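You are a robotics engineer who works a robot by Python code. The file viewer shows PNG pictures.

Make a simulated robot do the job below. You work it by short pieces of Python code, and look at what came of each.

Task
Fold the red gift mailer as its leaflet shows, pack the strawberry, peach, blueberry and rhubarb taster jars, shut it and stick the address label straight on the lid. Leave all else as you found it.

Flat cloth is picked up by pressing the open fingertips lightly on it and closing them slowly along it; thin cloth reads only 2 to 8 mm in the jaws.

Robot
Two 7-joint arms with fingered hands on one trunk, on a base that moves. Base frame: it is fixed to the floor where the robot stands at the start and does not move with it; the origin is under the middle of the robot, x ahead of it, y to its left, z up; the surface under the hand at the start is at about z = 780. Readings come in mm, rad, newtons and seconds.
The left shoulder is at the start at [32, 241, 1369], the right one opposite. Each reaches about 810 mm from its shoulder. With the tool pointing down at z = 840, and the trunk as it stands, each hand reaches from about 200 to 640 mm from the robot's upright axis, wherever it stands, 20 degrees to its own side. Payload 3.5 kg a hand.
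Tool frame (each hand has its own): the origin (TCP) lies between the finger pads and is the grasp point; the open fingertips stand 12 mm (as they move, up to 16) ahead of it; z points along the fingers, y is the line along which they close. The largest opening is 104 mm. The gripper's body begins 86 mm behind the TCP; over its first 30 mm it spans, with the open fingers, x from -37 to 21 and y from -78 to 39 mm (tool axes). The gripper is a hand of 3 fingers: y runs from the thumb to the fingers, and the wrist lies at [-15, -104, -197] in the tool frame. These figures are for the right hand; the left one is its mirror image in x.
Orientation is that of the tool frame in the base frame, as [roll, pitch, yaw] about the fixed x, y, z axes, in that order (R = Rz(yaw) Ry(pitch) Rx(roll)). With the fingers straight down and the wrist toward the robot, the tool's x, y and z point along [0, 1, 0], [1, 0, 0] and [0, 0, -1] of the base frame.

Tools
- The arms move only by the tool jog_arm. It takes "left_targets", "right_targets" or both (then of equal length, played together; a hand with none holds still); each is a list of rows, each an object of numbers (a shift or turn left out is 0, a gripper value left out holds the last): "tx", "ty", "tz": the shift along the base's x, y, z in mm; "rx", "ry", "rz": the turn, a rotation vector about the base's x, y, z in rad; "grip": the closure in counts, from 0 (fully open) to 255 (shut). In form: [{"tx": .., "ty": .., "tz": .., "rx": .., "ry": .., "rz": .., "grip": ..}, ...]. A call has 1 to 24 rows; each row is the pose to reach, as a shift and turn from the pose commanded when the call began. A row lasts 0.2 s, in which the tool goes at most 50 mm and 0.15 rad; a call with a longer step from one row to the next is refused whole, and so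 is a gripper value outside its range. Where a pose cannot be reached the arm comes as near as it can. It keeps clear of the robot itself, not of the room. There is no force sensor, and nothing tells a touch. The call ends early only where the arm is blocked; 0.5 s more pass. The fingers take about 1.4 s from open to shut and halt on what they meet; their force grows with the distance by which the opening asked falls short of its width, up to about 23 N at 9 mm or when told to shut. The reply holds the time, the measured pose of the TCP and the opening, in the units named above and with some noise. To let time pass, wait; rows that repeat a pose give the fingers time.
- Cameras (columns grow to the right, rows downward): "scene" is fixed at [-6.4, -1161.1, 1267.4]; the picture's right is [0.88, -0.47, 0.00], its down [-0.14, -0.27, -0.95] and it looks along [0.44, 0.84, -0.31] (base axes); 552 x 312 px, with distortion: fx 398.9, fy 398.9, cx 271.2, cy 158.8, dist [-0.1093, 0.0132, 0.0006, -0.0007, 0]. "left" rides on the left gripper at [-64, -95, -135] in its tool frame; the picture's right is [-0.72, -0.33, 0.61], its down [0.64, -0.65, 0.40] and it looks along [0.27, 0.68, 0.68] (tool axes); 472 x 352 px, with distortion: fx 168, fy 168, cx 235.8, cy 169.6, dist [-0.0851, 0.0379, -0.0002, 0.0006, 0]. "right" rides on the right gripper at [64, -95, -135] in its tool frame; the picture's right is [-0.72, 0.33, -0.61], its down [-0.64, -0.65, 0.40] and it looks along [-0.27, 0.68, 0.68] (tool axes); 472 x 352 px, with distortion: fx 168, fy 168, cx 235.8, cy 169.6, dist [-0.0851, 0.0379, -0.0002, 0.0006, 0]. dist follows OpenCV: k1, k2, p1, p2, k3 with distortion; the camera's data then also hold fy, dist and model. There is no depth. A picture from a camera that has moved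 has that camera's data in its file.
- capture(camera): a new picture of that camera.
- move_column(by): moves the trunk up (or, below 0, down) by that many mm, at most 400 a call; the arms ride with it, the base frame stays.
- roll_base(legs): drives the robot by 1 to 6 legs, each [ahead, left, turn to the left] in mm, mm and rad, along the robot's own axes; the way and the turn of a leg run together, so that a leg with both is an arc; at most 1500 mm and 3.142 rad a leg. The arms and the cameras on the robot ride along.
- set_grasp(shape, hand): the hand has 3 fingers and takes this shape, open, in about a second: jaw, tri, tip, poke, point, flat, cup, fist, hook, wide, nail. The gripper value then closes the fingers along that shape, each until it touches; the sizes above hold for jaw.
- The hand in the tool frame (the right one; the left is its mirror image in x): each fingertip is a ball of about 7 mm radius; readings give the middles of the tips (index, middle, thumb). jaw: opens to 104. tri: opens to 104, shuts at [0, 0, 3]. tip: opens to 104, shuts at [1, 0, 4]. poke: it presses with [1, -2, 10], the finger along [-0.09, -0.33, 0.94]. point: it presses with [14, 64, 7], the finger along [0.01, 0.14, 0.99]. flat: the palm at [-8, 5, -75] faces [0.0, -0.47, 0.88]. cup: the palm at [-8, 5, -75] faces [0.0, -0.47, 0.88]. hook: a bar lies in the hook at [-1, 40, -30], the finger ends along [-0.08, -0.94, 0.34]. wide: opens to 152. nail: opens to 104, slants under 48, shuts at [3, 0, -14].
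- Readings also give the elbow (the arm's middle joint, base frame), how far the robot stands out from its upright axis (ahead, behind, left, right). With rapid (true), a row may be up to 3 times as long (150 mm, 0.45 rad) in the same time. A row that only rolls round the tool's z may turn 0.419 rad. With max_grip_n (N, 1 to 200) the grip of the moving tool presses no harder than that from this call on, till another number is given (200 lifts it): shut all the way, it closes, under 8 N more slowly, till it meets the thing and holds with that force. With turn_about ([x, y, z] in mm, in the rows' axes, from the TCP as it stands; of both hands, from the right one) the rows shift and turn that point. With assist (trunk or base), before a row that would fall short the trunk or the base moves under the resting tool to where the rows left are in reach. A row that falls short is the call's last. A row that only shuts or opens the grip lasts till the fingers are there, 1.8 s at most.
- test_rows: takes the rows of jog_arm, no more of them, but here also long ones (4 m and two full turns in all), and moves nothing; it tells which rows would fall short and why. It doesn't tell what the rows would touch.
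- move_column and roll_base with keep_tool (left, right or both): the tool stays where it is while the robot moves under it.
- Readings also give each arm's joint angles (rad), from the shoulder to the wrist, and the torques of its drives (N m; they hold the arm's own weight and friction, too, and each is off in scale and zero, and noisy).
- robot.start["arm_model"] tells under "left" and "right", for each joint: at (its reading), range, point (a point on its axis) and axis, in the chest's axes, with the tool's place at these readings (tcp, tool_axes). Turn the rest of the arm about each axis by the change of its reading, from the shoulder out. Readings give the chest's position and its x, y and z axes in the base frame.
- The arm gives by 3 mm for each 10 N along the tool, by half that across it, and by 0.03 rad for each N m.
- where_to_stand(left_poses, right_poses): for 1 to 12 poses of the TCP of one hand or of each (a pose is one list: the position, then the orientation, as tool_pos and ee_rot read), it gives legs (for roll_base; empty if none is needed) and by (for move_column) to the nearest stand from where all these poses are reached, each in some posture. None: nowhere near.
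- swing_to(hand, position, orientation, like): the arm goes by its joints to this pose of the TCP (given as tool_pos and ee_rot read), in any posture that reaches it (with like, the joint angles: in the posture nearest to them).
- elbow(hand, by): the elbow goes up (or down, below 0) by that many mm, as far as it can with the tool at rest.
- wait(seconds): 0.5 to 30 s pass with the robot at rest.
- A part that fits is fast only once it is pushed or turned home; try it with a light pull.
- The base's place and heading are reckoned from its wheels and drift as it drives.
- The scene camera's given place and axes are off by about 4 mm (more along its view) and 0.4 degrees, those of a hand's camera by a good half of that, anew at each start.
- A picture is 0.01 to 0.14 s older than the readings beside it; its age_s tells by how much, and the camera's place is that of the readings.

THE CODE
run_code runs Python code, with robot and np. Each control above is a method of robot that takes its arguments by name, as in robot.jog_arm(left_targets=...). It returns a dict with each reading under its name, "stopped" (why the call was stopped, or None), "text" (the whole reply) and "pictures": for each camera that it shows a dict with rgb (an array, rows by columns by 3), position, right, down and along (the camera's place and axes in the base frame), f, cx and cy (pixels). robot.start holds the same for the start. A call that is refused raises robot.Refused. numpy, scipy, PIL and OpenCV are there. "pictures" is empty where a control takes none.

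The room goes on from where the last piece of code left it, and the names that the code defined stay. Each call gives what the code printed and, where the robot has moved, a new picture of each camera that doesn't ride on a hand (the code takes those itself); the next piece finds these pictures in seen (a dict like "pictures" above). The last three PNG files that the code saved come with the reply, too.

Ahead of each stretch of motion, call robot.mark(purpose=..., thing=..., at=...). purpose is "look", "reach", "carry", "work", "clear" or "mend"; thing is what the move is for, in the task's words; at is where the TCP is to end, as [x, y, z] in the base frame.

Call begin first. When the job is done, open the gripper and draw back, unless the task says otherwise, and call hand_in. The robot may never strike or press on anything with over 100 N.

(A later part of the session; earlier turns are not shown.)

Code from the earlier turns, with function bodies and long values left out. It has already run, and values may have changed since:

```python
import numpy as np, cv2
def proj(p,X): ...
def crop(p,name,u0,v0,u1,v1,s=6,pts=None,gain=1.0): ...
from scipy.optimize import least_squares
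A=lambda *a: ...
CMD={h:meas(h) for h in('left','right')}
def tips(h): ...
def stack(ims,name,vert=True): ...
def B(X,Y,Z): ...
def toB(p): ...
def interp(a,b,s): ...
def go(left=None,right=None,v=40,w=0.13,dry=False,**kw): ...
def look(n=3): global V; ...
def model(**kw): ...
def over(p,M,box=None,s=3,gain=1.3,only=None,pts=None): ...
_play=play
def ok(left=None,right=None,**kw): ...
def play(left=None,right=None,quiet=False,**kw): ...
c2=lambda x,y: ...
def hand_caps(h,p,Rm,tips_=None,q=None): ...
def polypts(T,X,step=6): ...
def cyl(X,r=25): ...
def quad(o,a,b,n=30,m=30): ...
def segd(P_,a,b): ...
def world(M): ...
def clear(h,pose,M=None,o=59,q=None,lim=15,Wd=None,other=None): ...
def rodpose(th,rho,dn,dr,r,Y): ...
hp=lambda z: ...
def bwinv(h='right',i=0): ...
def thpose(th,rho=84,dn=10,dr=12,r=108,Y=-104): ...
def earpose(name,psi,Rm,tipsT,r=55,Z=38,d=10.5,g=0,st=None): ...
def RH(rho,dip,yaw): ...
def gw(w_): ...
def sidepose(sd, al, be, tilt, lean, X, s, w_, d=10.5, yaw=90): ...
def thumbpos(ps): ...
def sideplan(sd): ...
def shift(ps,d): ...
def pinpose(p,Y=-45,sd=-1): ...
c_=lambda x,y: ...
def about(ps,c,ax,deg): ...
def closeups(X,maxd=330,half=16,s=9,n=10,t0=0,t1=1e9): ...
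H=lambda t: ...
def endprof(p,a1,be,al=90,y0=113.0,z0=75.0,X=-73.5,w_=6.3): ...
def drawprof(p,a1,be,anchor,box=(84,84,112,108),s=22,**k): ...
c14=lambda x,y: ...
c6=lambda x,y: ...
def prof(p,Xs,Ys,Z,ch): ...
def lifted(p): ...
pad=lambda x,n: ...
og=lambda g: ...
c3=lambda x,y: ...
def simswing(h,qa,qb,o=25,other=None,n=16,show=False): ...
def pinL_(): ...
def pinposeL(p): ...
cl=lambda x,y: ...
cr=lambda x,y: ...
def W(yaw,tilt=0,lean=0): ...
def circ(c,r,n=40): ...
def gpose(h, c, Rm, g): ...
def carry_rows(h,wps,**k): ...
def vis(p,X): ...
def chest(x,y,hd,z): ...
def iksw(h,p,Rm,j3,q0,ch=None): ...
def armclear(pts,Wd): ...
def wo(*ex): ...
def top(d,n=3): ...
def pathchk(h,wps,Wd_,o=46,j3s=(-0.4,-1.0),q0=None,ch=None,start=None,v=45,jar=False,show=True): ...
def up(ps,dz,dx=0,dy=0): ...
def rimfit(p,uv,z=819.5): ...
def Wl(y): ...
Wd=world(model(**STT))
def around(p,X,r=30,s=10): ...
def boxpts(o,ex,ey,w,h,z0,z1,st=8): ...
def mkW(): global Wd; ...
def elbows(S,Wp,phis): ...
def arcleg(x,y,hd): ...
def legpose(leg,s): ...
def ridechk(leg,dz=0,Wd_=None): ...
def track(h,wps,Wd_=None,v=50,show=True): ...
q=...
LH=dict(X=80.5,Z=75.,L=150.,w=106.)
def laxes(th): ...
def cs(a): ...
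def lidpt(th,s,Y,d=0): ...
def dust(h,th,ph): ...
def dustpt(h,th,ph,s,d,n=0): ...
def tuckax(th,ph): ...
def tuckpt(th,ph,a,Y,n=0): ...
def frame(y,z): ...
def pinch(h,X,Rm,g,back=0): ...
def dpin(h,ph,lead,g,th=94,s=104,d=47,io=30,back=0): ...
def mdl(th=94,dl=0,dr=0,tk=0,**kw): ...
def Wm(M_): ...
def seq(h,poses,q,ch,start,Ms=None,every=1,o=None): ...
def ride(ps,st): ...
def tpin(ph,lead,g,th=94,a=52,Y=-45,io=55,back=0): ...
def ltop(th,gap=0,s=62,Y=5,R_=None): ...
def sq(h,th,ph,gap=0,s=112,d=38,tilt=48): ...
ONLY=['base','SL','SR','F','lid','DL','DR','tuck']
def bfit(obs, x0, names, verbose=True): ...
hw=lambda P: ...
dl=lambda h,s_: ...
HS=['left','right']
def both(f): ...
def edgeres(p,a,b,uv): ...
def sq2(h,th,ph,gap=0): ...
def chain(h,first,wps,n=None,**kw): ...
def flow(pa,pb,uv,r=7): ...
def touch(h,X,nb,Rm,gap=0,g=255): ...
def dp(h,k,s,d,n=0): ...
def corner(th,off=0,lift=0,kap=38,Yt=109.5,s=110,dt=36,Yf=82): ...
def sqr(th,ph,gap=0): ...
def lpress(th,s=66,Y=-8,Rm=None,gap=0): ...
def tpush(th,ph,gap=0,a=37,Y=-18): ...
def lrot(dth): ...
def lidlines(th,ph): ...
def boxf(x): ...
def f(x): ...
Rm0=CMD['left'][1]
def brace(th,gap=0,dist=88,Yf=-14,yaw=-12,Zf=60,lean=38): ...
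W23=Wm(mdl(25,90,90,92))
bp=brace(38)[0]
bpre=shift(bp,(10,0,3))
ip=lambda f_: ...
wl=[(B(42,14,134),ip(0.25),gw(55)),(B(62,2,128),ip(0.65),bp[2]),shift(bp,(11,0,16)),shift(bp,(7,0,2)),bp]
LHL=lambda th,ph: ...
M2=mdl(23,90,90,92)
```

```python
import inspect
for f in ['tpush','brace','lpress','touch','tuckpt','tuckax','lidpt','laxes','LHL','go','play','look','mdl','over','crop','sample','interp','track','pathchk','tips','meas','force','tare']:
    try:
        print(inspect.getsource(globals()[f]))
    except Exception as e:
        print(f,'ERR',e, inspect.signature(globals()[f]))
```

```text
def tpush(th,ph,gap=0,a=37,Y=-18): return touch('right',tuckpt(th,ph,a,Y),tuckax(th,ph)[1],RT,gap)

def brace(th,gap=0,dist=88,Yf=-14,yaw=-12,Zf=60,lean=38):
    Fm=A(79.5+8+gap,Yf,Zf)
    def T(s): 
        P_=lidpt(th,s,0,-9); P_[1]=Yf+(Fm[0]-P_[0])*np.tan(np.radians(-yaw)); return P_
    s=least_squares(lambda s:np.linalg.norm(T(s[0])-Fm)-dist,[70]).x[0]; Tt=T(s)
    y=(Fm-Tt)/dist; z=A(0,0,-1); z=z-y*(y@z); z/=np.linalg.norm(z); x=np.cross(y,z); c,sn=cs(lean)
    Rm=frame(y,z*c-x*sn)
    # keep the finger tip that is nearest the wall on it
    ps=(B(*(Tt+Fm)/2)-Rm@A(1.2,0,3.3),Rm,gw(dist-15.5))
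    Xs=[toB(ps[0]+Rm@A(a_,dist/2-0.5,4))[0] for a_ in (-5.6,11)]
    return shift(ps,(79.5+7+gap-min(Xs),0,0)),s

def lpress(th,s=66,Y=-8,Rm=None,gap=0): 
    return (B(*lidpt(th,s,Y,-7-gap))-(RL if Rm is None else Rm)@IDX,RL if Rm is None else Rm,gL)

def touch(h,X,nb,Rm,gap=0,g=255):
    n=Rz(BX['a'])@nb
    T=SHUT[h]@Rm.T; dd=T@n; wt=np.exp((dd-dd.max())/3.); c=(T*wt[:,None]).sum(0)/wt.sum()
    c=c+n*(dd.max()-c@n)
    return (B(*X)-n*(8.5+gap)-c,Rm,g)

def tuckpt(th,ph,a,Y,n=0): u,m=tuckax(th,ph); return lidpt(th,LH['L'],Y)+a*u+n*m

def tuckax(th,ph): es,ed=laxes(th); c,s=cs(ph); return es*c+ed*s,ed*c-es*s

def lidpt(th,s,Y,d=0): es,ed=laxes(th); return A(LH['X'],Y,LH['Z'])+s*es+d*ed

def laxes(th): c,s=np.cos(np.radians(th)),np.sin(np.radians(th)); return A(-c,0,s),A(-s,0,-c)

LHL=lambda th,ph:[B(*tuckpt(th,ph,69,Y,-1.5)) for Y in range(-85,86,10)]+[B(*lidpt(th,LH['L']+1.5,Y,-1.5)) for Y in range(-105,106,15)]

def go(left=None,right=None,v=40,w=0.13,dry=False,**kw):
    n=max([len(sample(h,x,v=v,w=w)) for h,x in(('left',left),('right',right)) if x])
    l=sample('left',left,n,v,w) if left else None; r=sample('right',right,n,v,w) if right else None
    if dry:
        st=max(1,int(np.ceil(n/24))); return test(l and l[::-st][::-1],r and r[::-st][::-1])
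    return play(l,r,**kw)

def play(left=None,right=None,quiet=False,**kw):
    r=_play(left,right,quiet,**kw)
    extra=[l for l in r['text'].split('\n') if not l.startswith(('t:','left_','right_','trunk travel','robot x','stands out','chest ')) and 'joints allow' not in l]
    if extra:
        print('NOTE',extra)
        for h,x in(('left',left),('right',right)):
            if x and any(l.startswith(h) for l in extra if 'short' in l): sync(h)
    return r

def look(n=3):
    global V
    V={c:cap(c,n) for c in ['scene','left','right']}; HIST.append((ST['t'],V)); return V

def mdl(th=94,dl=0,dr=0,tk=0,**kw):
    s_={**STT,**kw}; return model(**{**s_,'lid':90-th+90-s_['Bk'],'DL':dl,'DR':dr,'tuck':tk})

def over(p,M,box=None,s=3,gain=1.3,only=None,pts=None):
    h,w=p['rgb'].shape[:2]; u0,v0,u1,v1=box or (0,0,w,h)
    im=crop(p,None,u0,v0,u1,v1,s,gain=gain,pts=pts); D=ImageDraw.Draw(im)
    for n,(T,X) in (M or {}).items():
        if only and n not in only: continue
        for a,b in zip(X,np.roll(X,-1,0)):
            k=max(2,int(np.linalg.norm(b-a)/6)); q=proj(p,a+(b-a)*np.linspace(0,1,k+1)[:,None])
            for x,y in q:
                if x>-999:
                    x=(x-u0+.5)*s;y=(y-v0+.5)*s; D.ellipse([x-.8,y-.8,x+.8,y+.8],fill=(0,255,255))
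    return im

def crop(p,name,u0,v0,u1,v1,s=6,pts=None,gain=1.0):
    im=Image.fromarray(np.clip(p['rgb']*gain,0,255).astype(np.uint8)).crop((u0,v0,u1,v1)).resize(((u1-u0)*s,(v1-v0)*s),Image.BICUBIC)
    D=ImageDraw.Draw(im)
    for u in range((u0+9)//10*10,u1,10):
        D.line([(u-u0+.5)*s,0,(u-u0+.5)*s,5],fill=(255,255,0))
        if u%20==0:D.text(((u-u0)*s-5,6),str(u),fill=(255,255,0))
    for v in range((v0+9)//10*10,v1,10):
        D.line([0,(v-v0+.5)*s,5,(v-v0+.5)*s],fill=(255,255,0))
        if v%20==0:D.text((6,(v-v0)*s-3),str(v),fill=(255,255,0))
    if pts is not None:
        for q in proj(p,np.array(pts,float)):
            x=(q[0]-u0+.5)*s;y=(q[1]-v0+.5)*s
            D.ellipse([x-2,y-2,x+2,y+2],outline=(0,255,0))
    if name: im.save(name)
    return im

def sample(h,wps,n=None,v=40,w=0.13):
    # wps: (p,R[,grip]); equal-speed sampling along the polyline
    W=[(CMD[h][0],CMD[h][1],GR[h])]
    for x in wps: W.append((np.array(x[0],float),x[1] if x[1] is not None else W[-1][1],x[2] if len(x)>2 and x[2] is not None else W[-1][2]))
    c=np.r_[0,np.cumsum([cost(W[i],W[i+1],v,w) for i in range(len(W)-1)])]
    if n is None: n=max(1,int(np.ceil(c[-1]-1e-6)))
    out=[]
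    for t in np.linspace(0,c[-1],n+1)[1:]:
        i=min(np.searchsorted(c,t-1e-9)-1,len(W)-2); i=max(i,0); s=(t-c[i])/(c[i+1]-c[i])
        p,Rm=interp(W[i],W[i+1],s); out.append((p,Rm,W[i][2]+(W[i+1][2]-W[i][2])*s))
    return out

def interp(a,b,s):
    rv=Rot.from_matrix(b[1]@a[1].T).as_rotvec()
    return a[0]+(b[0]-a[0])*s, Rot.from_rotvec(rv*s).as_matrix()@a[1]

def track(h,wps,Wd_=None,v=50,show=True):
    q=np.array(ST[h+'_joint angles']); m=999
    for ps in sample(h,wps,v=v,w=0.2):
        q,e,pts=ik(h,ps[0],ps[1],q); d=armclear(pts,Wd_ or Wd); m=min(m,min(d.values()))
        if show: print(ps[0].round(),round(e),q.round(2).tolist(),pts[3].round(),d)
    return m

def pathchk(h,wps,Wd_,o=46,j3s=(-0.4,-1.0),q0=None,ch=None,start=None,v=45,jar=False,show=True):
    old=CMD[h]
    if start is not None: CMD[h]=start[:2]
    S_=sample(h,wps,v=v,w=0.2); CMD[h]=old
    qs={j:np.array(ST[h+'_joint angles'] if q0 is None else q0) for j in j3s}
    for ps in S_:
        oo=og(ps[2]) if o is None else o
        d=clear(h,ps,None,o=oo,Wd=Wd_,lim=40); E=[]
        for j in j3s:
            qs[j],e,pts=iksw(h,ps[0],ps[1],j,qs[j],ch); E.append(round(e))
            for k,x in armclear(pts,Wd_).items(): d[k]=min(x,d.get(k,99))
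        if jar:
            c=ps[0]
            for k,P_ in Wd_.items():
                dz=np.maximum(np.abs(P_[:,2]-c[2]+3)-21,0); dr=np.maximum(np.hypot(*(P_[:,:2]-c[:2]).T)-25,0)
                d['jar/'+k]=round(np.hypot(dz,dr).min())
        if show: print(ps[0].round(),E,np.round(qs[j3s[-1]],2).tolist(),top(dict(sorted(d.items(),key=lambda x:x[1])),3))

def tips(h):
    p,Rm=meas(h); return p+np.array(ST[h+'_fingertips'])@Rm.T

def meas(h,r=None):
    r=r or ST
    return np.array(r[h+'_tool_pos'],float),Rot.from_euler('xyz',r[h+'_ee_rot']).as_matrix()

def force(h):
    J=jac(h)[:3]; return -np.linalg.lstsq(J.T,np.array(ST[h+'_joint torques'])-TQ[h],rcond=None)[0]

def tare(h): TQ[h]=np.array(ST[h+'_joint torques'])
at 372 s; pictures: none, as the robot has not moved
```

```python
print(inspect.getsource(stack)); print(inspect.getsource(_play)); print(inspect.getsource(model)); print(ONLY)
look(4)
M=mdl(24.5,90,90,93)
for c in V: 
    print(c, V[c]['position'].round(), toB(V[c]['position']).round())
crop(V['right'],'r.png',0,0,472,352,3,gain=1.2)
crop(V['left'],'l.png',0,0,472,352,3,gain=1.2)
q=proj(V['scene'],B(0,0,70)[None])[0]; print(q)
crop(V['scene'],'s.png',int(q[0])-80,int(q[1])-70,int(q[0])+80,int(q[1])+50,8,gain=1.2)
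print([toB(t).round(1) for t in tips('right')],[toB(t).round(1) for t in tips('left')])
```

```text
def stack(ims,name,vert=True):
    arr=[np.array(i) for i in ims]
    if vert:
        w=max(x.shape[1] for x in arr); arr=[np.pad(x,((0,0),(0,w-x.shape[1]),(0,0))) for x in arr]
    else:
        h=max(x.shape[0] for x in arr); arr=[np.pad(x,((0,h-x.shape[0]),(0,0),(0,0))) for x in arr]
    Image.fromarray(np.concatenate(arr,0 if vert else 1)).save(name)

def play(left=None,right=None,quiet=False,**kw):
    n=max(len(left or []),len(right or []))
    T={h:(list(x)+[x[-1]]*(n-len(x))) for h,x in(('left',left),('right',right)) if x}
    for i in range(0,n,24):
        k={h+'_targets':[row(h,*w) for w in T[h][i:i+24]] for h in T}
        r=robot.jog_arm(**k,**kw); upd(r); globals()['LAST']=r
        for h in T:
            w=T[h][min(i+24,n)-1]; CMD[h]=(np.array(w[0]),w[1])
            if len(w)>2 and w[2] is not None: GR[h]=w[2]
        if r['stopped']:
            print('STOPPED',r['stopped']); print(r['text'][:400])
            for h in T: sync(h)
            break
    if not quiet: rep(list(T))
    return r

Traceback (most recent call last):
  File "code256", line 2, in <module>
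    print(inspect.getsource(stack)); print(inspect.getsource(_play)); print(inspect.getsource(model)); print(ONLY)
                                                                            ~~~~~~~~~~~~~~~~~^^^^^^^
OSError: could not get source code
at 372 s; pictures: none, as the robot has not moved
```

```python
print(ONLY)
look(4)
for c in V: 
    print(c, V[c]['position'].round(), toB(V[c]['position']).round())
crop(V['right'],'r.png',0,0,472,352,3,gain=1.2)
crop(V['left'],'l.png',0,0,472,352,3,gain=1.2)
q=proj(V['scene'],B(0,0,70)[None])[0]; print(q)
crop(V['scene'],'s.png',int(q[0])-80,int(q[1])-70,int(q[0])+80,int(q[1])+50,8,gain=1.2)
print([toB(t).round(1) for t in tips('right')],[toB(t).round(1) for t in tips('left')])
```

```text
['base', 'SL', 'SR', 'F', 'lid', 'DL', 'DR', 'tuck']
scene [   -3. -1162.  1266.] [-582. -830.  485.]
left [ 560. -221. 1042.] [113.  19. 262.]
right [ 401. -372. 1048.] [ -67. -107.  268.]
[267.4 190.5]
[array([-79.6, -16.4, 113.2]), array([-92.9,  -7.7, 115.3]), array([-85.6, -13.5, 117.2])] [array([ 90.4, -16.8,  61.1]), array([85.9, -1.6, 54.5]), array([ 31.5,   1.2, 124.6])]
at 372 s; pictures: r.png, l.png, s.png
```

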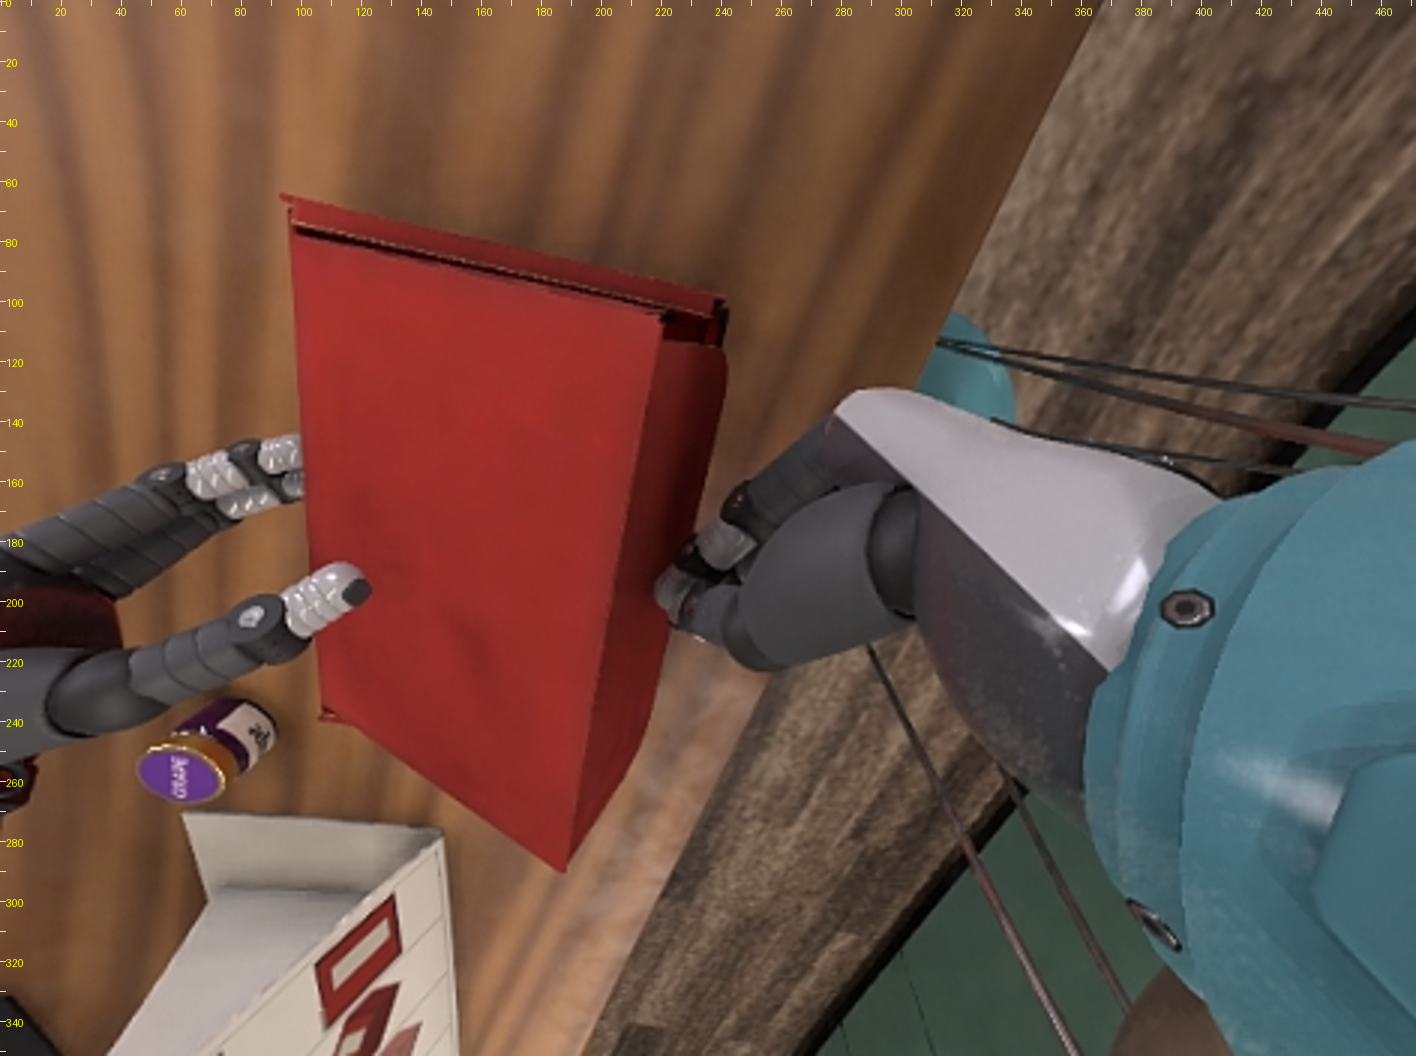

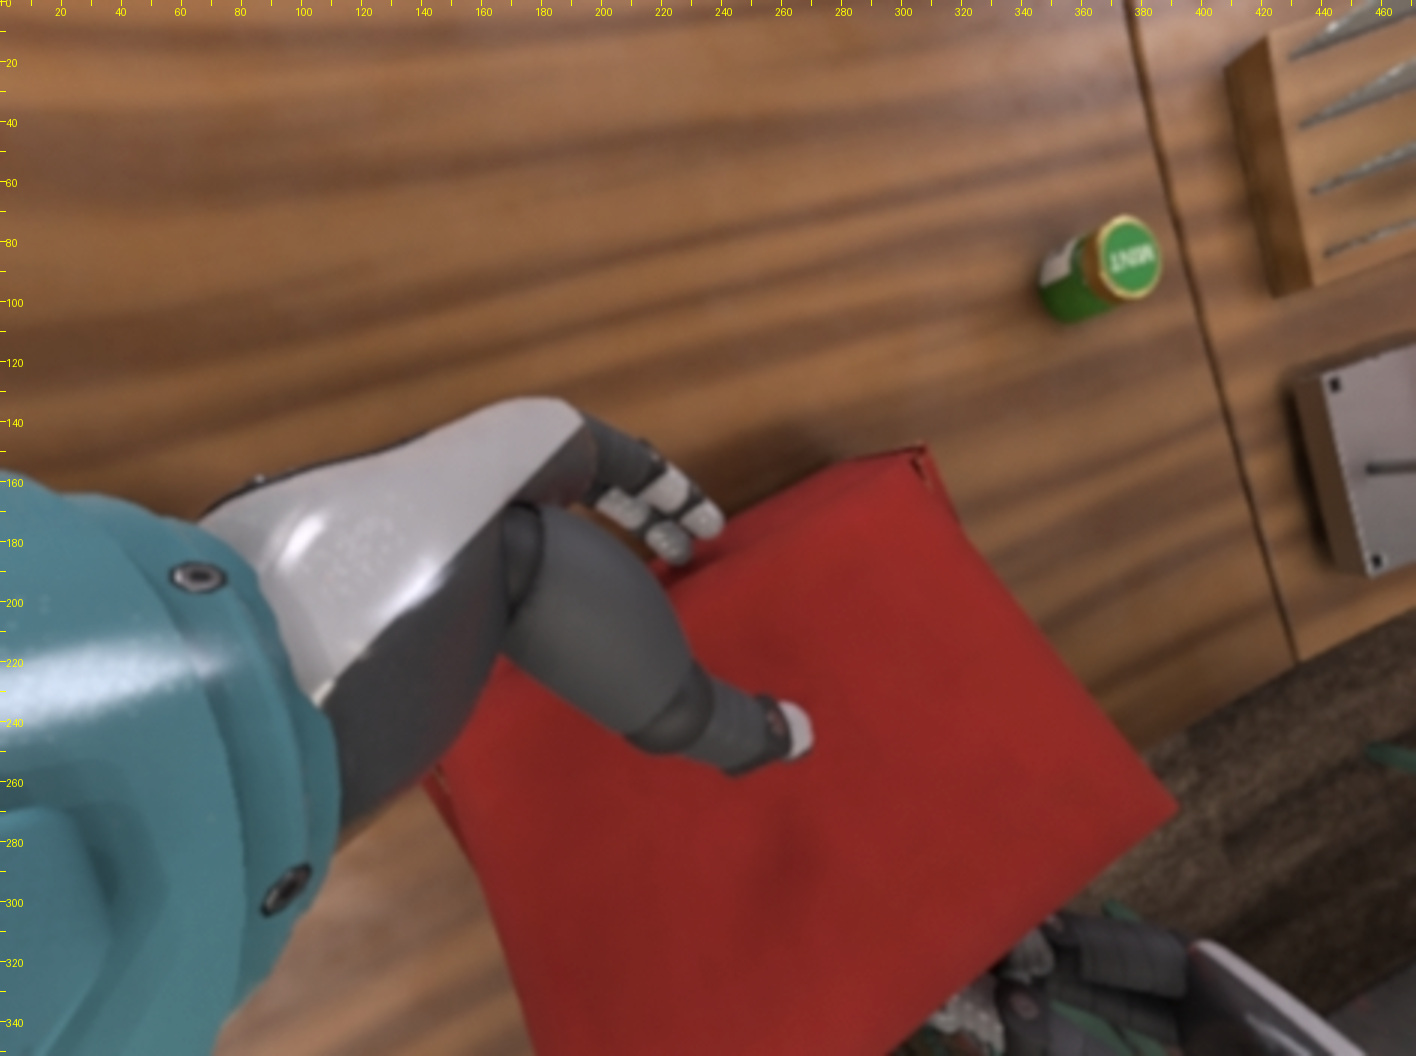

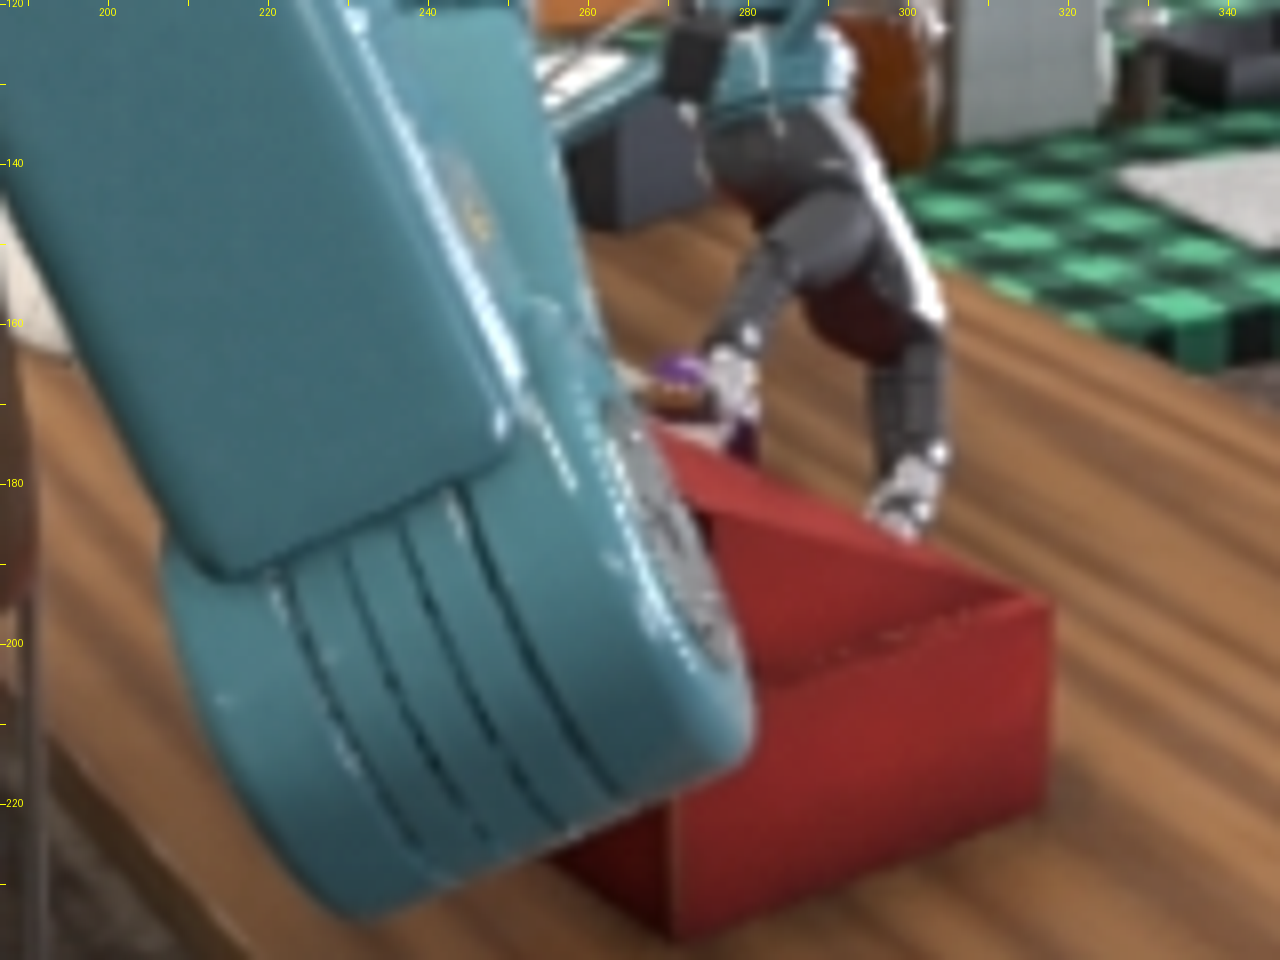

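```python
p0=CMD['right'][0]
f=lambda x:(tpush(24.5,x[0],0,x[1],x[2])[0]-p0)
s_=least_squares(f,[93,29,-18]).x; print(s_)
for th,ph,a in [(24.5,s_[0],s_[1]),(27,s_[0],s_[1]),(30,s_[0],s_[1]),(32,s_[0],s_[1]),(32,100,s_[1]+2),(31,106,s_[1]+4)]:
    ps=tpush(th,ph,0,a,s_[2]); print(th,ph,toB(ps[0]).round(1),'tip',tuckpt(th,ph,69,0).round(1))
th_t=toB(tips('left')[2]); 
print('lid angle at which the left thumb touches',[ (th,round(-(th_t-lidpt(th,0,0))@laxes(th)[1],1)) for th in (24,28,31,34,38)])
track('right',[tpush(32,s_[0],0,s_[1],s_[2]),tpush(31,106,0,s_[1]+4,s_[2])],Wd,v=10)
```

```text
[ 89.   29.7 -15.1]
24.5 88.95287218258929 [-86.2 -14.2 117.2] tip [-87.8   0.   74.5]
27 88.95287218258929 [-84.3 -14.2 124. ] tip [-87.6   0.   81.7]
30 88.95287218258929 [-81.7 -14.2 132.1] tip [-87.    0.   90.4]
32 88.95287218258929 [-79.7 -14.2 137.4] tip [-86.3   0.   96.2]
32 100 [-76.2 -14.2 131.3] tip [-74.6   0.   90. ]
31 106 [-74.8 -14.2 124.9] tip [-67.9   0.   85.1]
lid angle at which the left thumb touches [(24, np.float64(26.7)), (28, np.float64(22.2)), (31, np.float64(18.7)), (34, np.float64(15.3)), (38, np.float64(10.6))]
[ 371. -282.  906.] 0 [0.3, 0.45, -0.96, 2.18, -2.7, 1.51, 0.07] [ 212. -638. 1027.] {'fore/tuck': 195, 'fore/F': 199}
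[ 373. -282.  914.] 0 [0.31, 0.44, -0.95, 2.2, -2.69, 1.54, 0.07] [ 217. -636. 1028.] {'fore/tuck': 194, 'fore/F': 205}
[ 376. -282.  913.] 0 [0.32, 0.44, -0.95, 2.19, -2.68, 1.53, 0.07] [ 218. -636. 1028.] {'fore/tuck': 191, 'fore/F': 204}
[ 380. -281.  905.] 0 [0.32, 0.44, -0.95, 2.16, -2.68, 1.51, 0.05] [ 217. -636. 1028.] {'fore/tuck': 187, 'fore/F': 196}
at 372 s; pictures: none, as the robot has not moved
```

```python
wp=[tpush(28,91,0,30,-15),tpush(32.5,92,0,30,-15)]
robot.mark(purpose='mend',thing='tuck flap of the mailer lid',at=wp[-1][0].round().tolist())
go(right=wp,v=6)
look(4)
ims=[crop(V['right'],None,160,60,300,310,4,pts=LHL(t,p),gain=1.5) for t,p in[(25,93),(32,93)]]
stack(ims,'r.png',False)
crop(V['left'],'l.png',200,120,472,352,4,pts=LHL(32,93),gain=1.2)
crop(V['scene'],'s.png',230,140,330,245,8,pts=LHL(32,93),gain=1.4)
```

```text
t 373.5 stopped None
right [ 376.5 -282.6  918. ] err [ 0.4 -1.1  0.3] [-0.  -0.1 -0.1] w 0.2 q [0.32, 0.44, -0.95, 2.2, -2.68, 1.55, 0.07] tq [7.03, -0.07, 3.9, 3.68, -0.67, -0.42, 0.07] elb [218.9, -637.0, 1030.6]
   tips [[382.8, -283.2, 914.3], [368.3, -276.5, 916.4], [376.4, -281.2, 918.3]]
at 374 s; pictures: scene, r.png, l.png, s.png
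```

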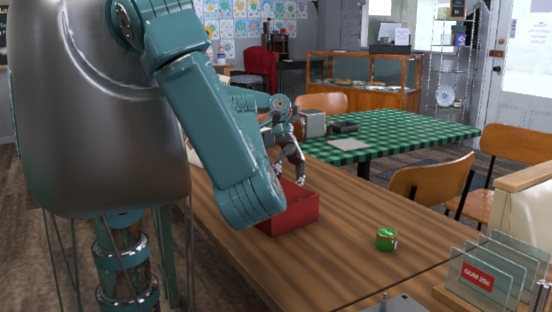

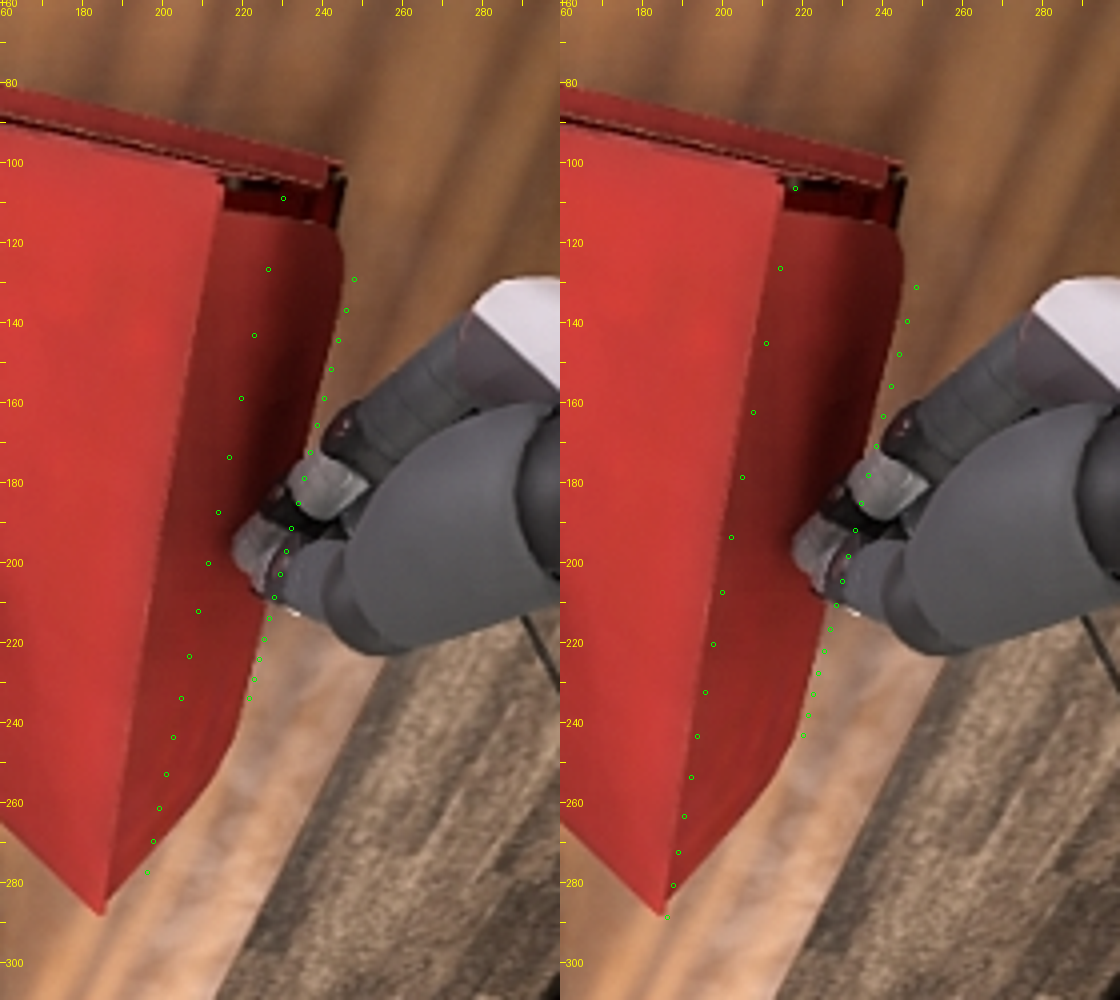

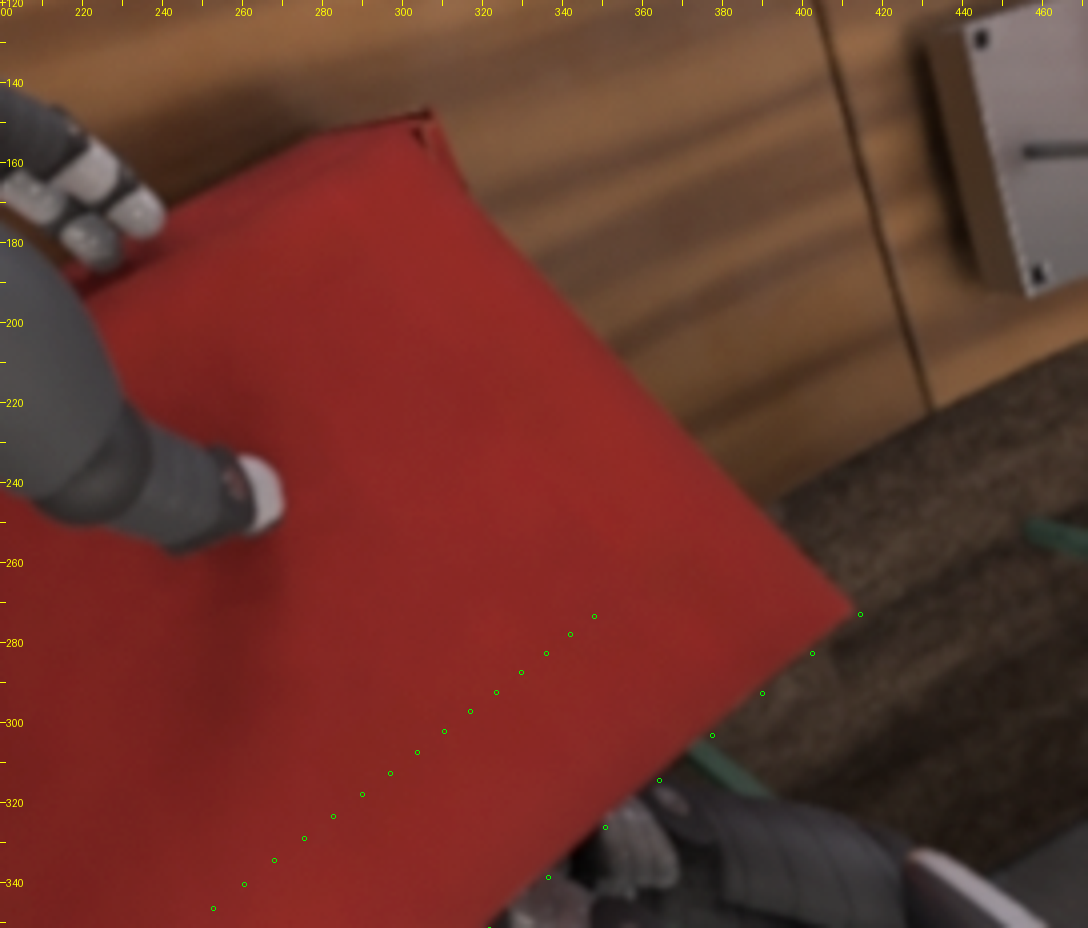

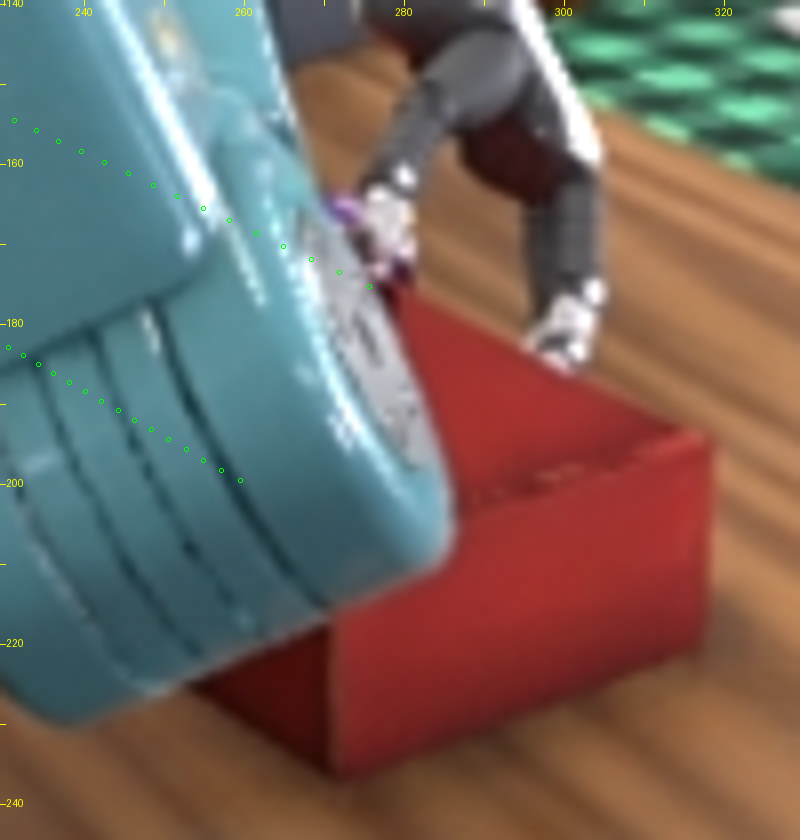

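```python
wp=[tpush(32,100,0,30,-15),tpush(31.5,107,-1,30,-15)]
robot.mark(purpose='work',thing='tuck flap of the mailer lid',at=wp[-1][0].round().tolist())
go(right=wp,v=4)
look(4)
FW=[B(-78,Y,76) for Y in range(-110,111,10)]
ims=[crop(V['right'],None,160,60,300,310,4,pts=P_,gain=1.7) for P_ in[None,LHL(31.5,105)+FW]]
stack(ims,'r.png',False)
crop(V['left'],'l.png',200,120,472,352,4,pts=LHL(31.5,105),gain=1.2)
```

```text
t 374.7 stopped None
right [ 382.3 -281.2  910.2] err [-0.  -0.6  0.6] [ 0.2 -0.1  0. ] w 0.2 q [0.33, 0.44, -0.95, 2.16, -2.68, 1.52, 0.06] tq [6.18, 0.76, 3.49, 4.05, -0.83, -0.53, 0.18] elb [220.4, -634.6, 1028.4]
   tips [[388.6, -281.8, 906.5], [374.1, -275.1, 908.6], [382.2, -279.8, 910.5]]
at 375 s; pictures: scene, r.png, l.png
```

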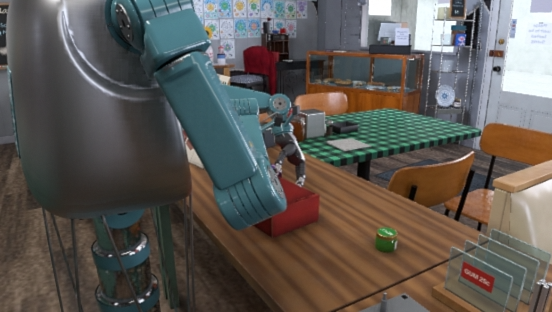

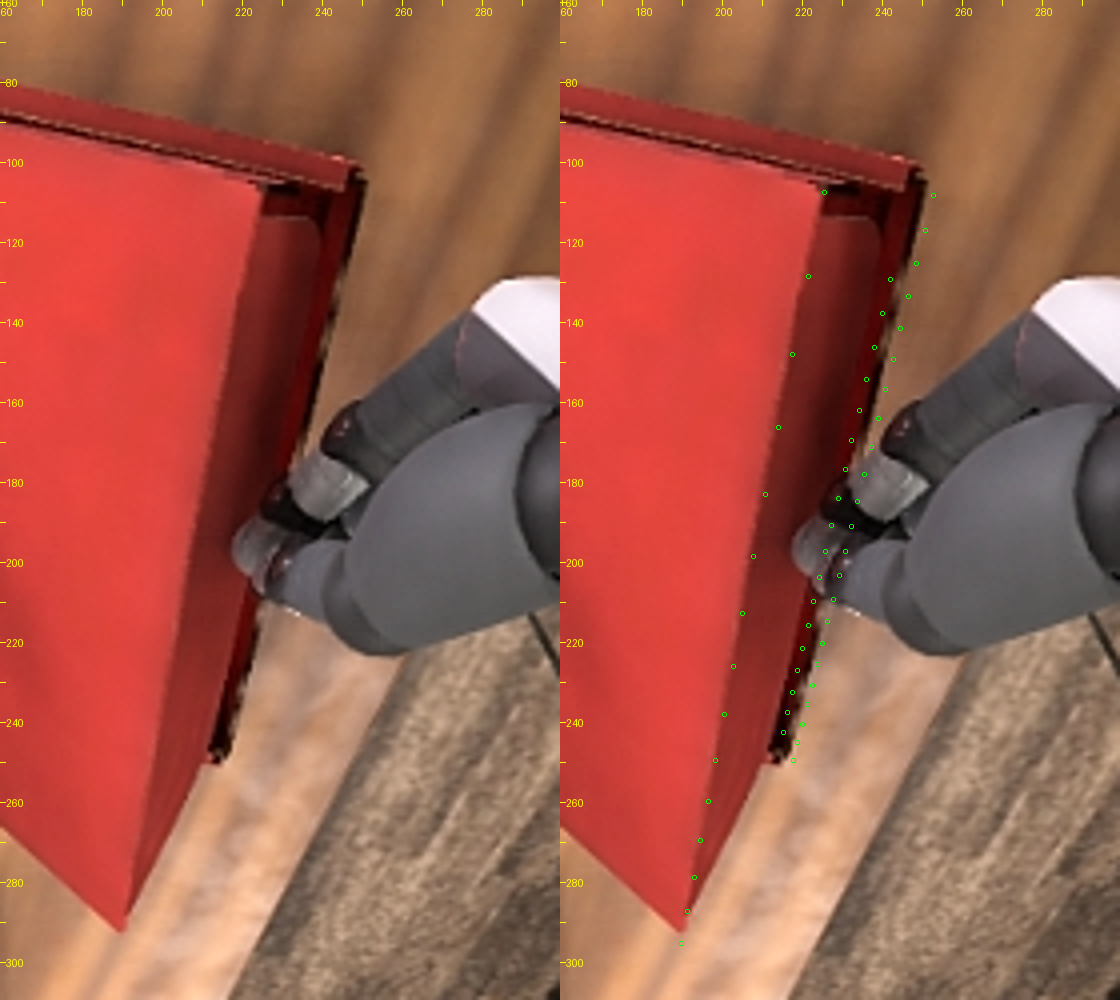

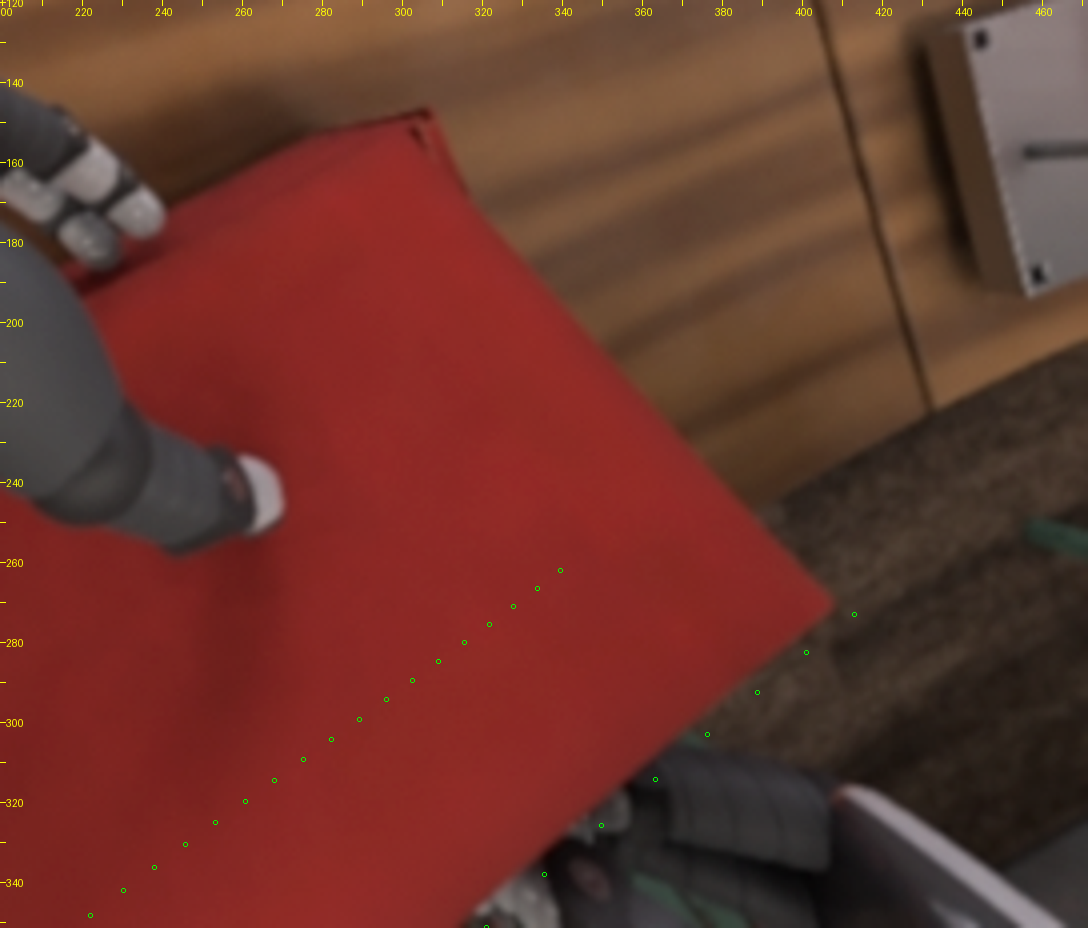

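```python
for th in (28,24,21,19):
    M=mdl(th,90,90,106); W_=Wm(M)
    print(th,'R',clear('right',tpush(th,106,-1,30,-15),None,o=0,Wd=W_,lim=30), tuckpt(th,106,69,0).round(1))
for th in (38,30,21,10,0):
    ps,s=brace(th); M=mdl(th,90,90,100); W_=Wm(M)
    print(th,'L',toB(ps[0]).round(1),round(s),clear('left',ps,None,o=72,Wd=W_,lim=30))
track('left',[brace(t)[0] for t in (30,21,10,0)],Wd)
```

```text
28 R {'idxtip/tuck': 2, 'thumbtip/tuck': 7, 'idx/tuck': 8, 'thumb/tuck': 14, 'thumb/lid': 15, 'midtip/tuck': 16, 'thumbtip/lid': 17, 'idxtip/lid': 20, 'idx/lid': 20, 'idxprox/tuck': 20, 'mid/tuck': 23, 'idxprox/lid': 26, 'thumbbase/lid': 27, 'thumbbase/tuck': 27} [-68.3   0.   77.4]
24 R {'idxtip/tuck': 2, 'thumbtip/tuck': 7, 'idx/tuck': 8, 'thumb/tuck': 12, 'thumb/lid': 13, 'thumbtip/lid': 16, 'midtip/tuck': 16, 'idxprox/tuck': 19, 'idxtip/lid': 20, 'idx/lid': 20, 'mid/F': 24, 'mid/tuck': 24, 'thumbtip/F': 25, 'thumbbase/lid': 25, 'thumbbase/tuck': 25, 'idxprox/lid': 25, 'midtip/F': 25, 'idxtip/F': 26, 'idx/F': 28, 'midtip/lid': 29} [-68.1   0.   67.2]
21 R {'idxtip/tuck': 2, 'thumbtip/tuck': 7, 'idx/tuck': 8, 'thumb/tuck': 11, 'thumb/lid': 12, 'thumbtip/lid': 15, 'midtip/tuck': 16, 'thumbtip/F': 17, 'idxtip/F': 18, 'idxprox/tuck': 18, 'mid/F': 18, 'idx/lid': 19, 'midtip/F': 19, 'idxtip/lid': 20, 'idx/F': 20, 'thumbbase/lid': 23, 'thumbbase/tuck': 23, 'idxprox/lid': 24, 'mid/tuck': 24, 'idxprox/F': 27, 'midprox/F': 28, 'midtip/lid': 29} [-67.6   0.   59.5]
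19 R {'idxtip/tuck': 2, 'thumbtip/tuck': 7, 'idx/tuck': 7, 'thumb/tuck': 10, 'thumb/lid': 11, 'thumbtip/F': 12, 'idxtip/F': 13, 'thumbtip/lid': 14, 'midtip/F': 14, 'idx/F': 15, 'mid/F': 15, 'midtip/tuck': 16, 'idxprox/tuck': 18, 'idx/lid': 19, 'idxtip/lid': 20, 'thumbbase/lid': 22, 'thumbbase/tuck': 22, 'idxprox/F': 22, 'idxprox/lid': 23, 'mid/tuck': 24, 'midprox/F': 26, 'midtip/lid': 28} [-66.9   0.   54.4]
38 L [63.4 -7.2 94.6] 70 {'thumbtip/lid': 9, 'thumb/lid': 19, 'midtip/Bk': 19, 'idxtip/Bk': 24, 'midtip/table': 29}
30 L [59.3 -6.5 91.2] 70 {'thumbtip/lid': 9, 'thumb/lid': 19, 'midtip/Bk': 21, 'idxtip/Bk': 26}
21 L [55.  -5.7 86.9] 71 {'thumbtip/lid': 9, 'thumb/lid': 18, 'midtip/Bk': 23, 'idxtip/Bk': 27, 'idx/Bk': 30}
10 L [50.3 -4.9 81. ] 72 {'thumbtip/lid': 9, 'thumb/lid': 17, 'midtip/Bk': 25, 'idxtip/Bk': 27, 'idx/Bk': 28, 'idx/lid': 29}
0 L [46.8 -4.3 75. ] 74 {'thumbtip/lid': 9, 'thumb/lid': 17, 'idx/Bk': 26, 'idx/lid': 26, 'idxtip/Bk': 27, 'midtip/Bk': 27, 'idxtip/lid': 28, 'idxprox/Bk': 28, 'idxprox/lid': 28}
[ 509. -254.  869.] 0 [0.91, 0.26, -1.13, 1.1, 1.28, -1.08, 0.82] [ 284.   17. 1109.] {'fore/tuck': -23, 'fore/lid': 4}
[ 503. -254.  863.] 0 [0.82, 0.36, -1.13, 1.3, 1.12, -0.92, 0.88] [ 259.   42. 1094.] {'fore/tuck': -1, 'fore/lid': 9}
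[ 498. -254.  855.] 0 [0.72, 0.42, -1.12, 1.44, 0.93, -0.77, 0.93] [ 233.   57. 1079.] {'fore/DL': 29, 'fore/lid': 31}
at 375 s; pictures: none, as the robot has not moved
```

```python
ths=[30.5,29,27,25,23,21,19.5]
Lr=[brace(t)[0] for t in [34,29,26,23.5,21.5,19.5,18]]
Rr=[tpush(t,106,-1,30,-15) for t in ths]
robot.mark(purpose='work',thing='mailer lid',at=Lr[-1][0].round().tolist())
play(Lr,Rr)
look(4)
ims=[crop(V['right'],None,160,50,300,310,4,pts=P_,gain=1.7) for P_ in[None,LHL(19.5,106)+FW]]
stack(ims,'r.png',False)
crop(V['left'],'l.png',100,110,472,352,4,pts=LHL(19.5,106),gain=1.2)
```

```text
t 376.6 stopped None
left [ 506.2 -251.8  867.5] err [0.9 1.9 1.6] [0.1 0.1 0.2] w 74.3 q [0.88, 0.33, -1.17, 1.22, 1.23, -0.97, 0.87] tq [8.84, -0.36, 2.44, 2.05, 0.14, -0.27, -0.4] elb [274.6, 36.5, 1108.4]
   tips [[543.3, -261.2, 845.2], [539.0, -247.2, 835.8], [468.0, -252.0, 888.9]]
right [ 374.  -282.6  877.6] err [-0.4 -0.8 -1.2] [-0.   0.1  0.1] w 0.2 q [0.26, 0.44, -0.97, 2.09, -2.73, 1.42, 0.02] tq [6.83, -0.2, 3.75, 4.98, -0.72, -0.61, 0.13] elb [206.4, -640.2, 1024.4]
   tips [[379.9, -282.2, 872.8], [365.8, -276.5, 876.0], [372.9, -281.1, 877.3]]
at 377 s; pictures: scene, r.png, l.png
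```

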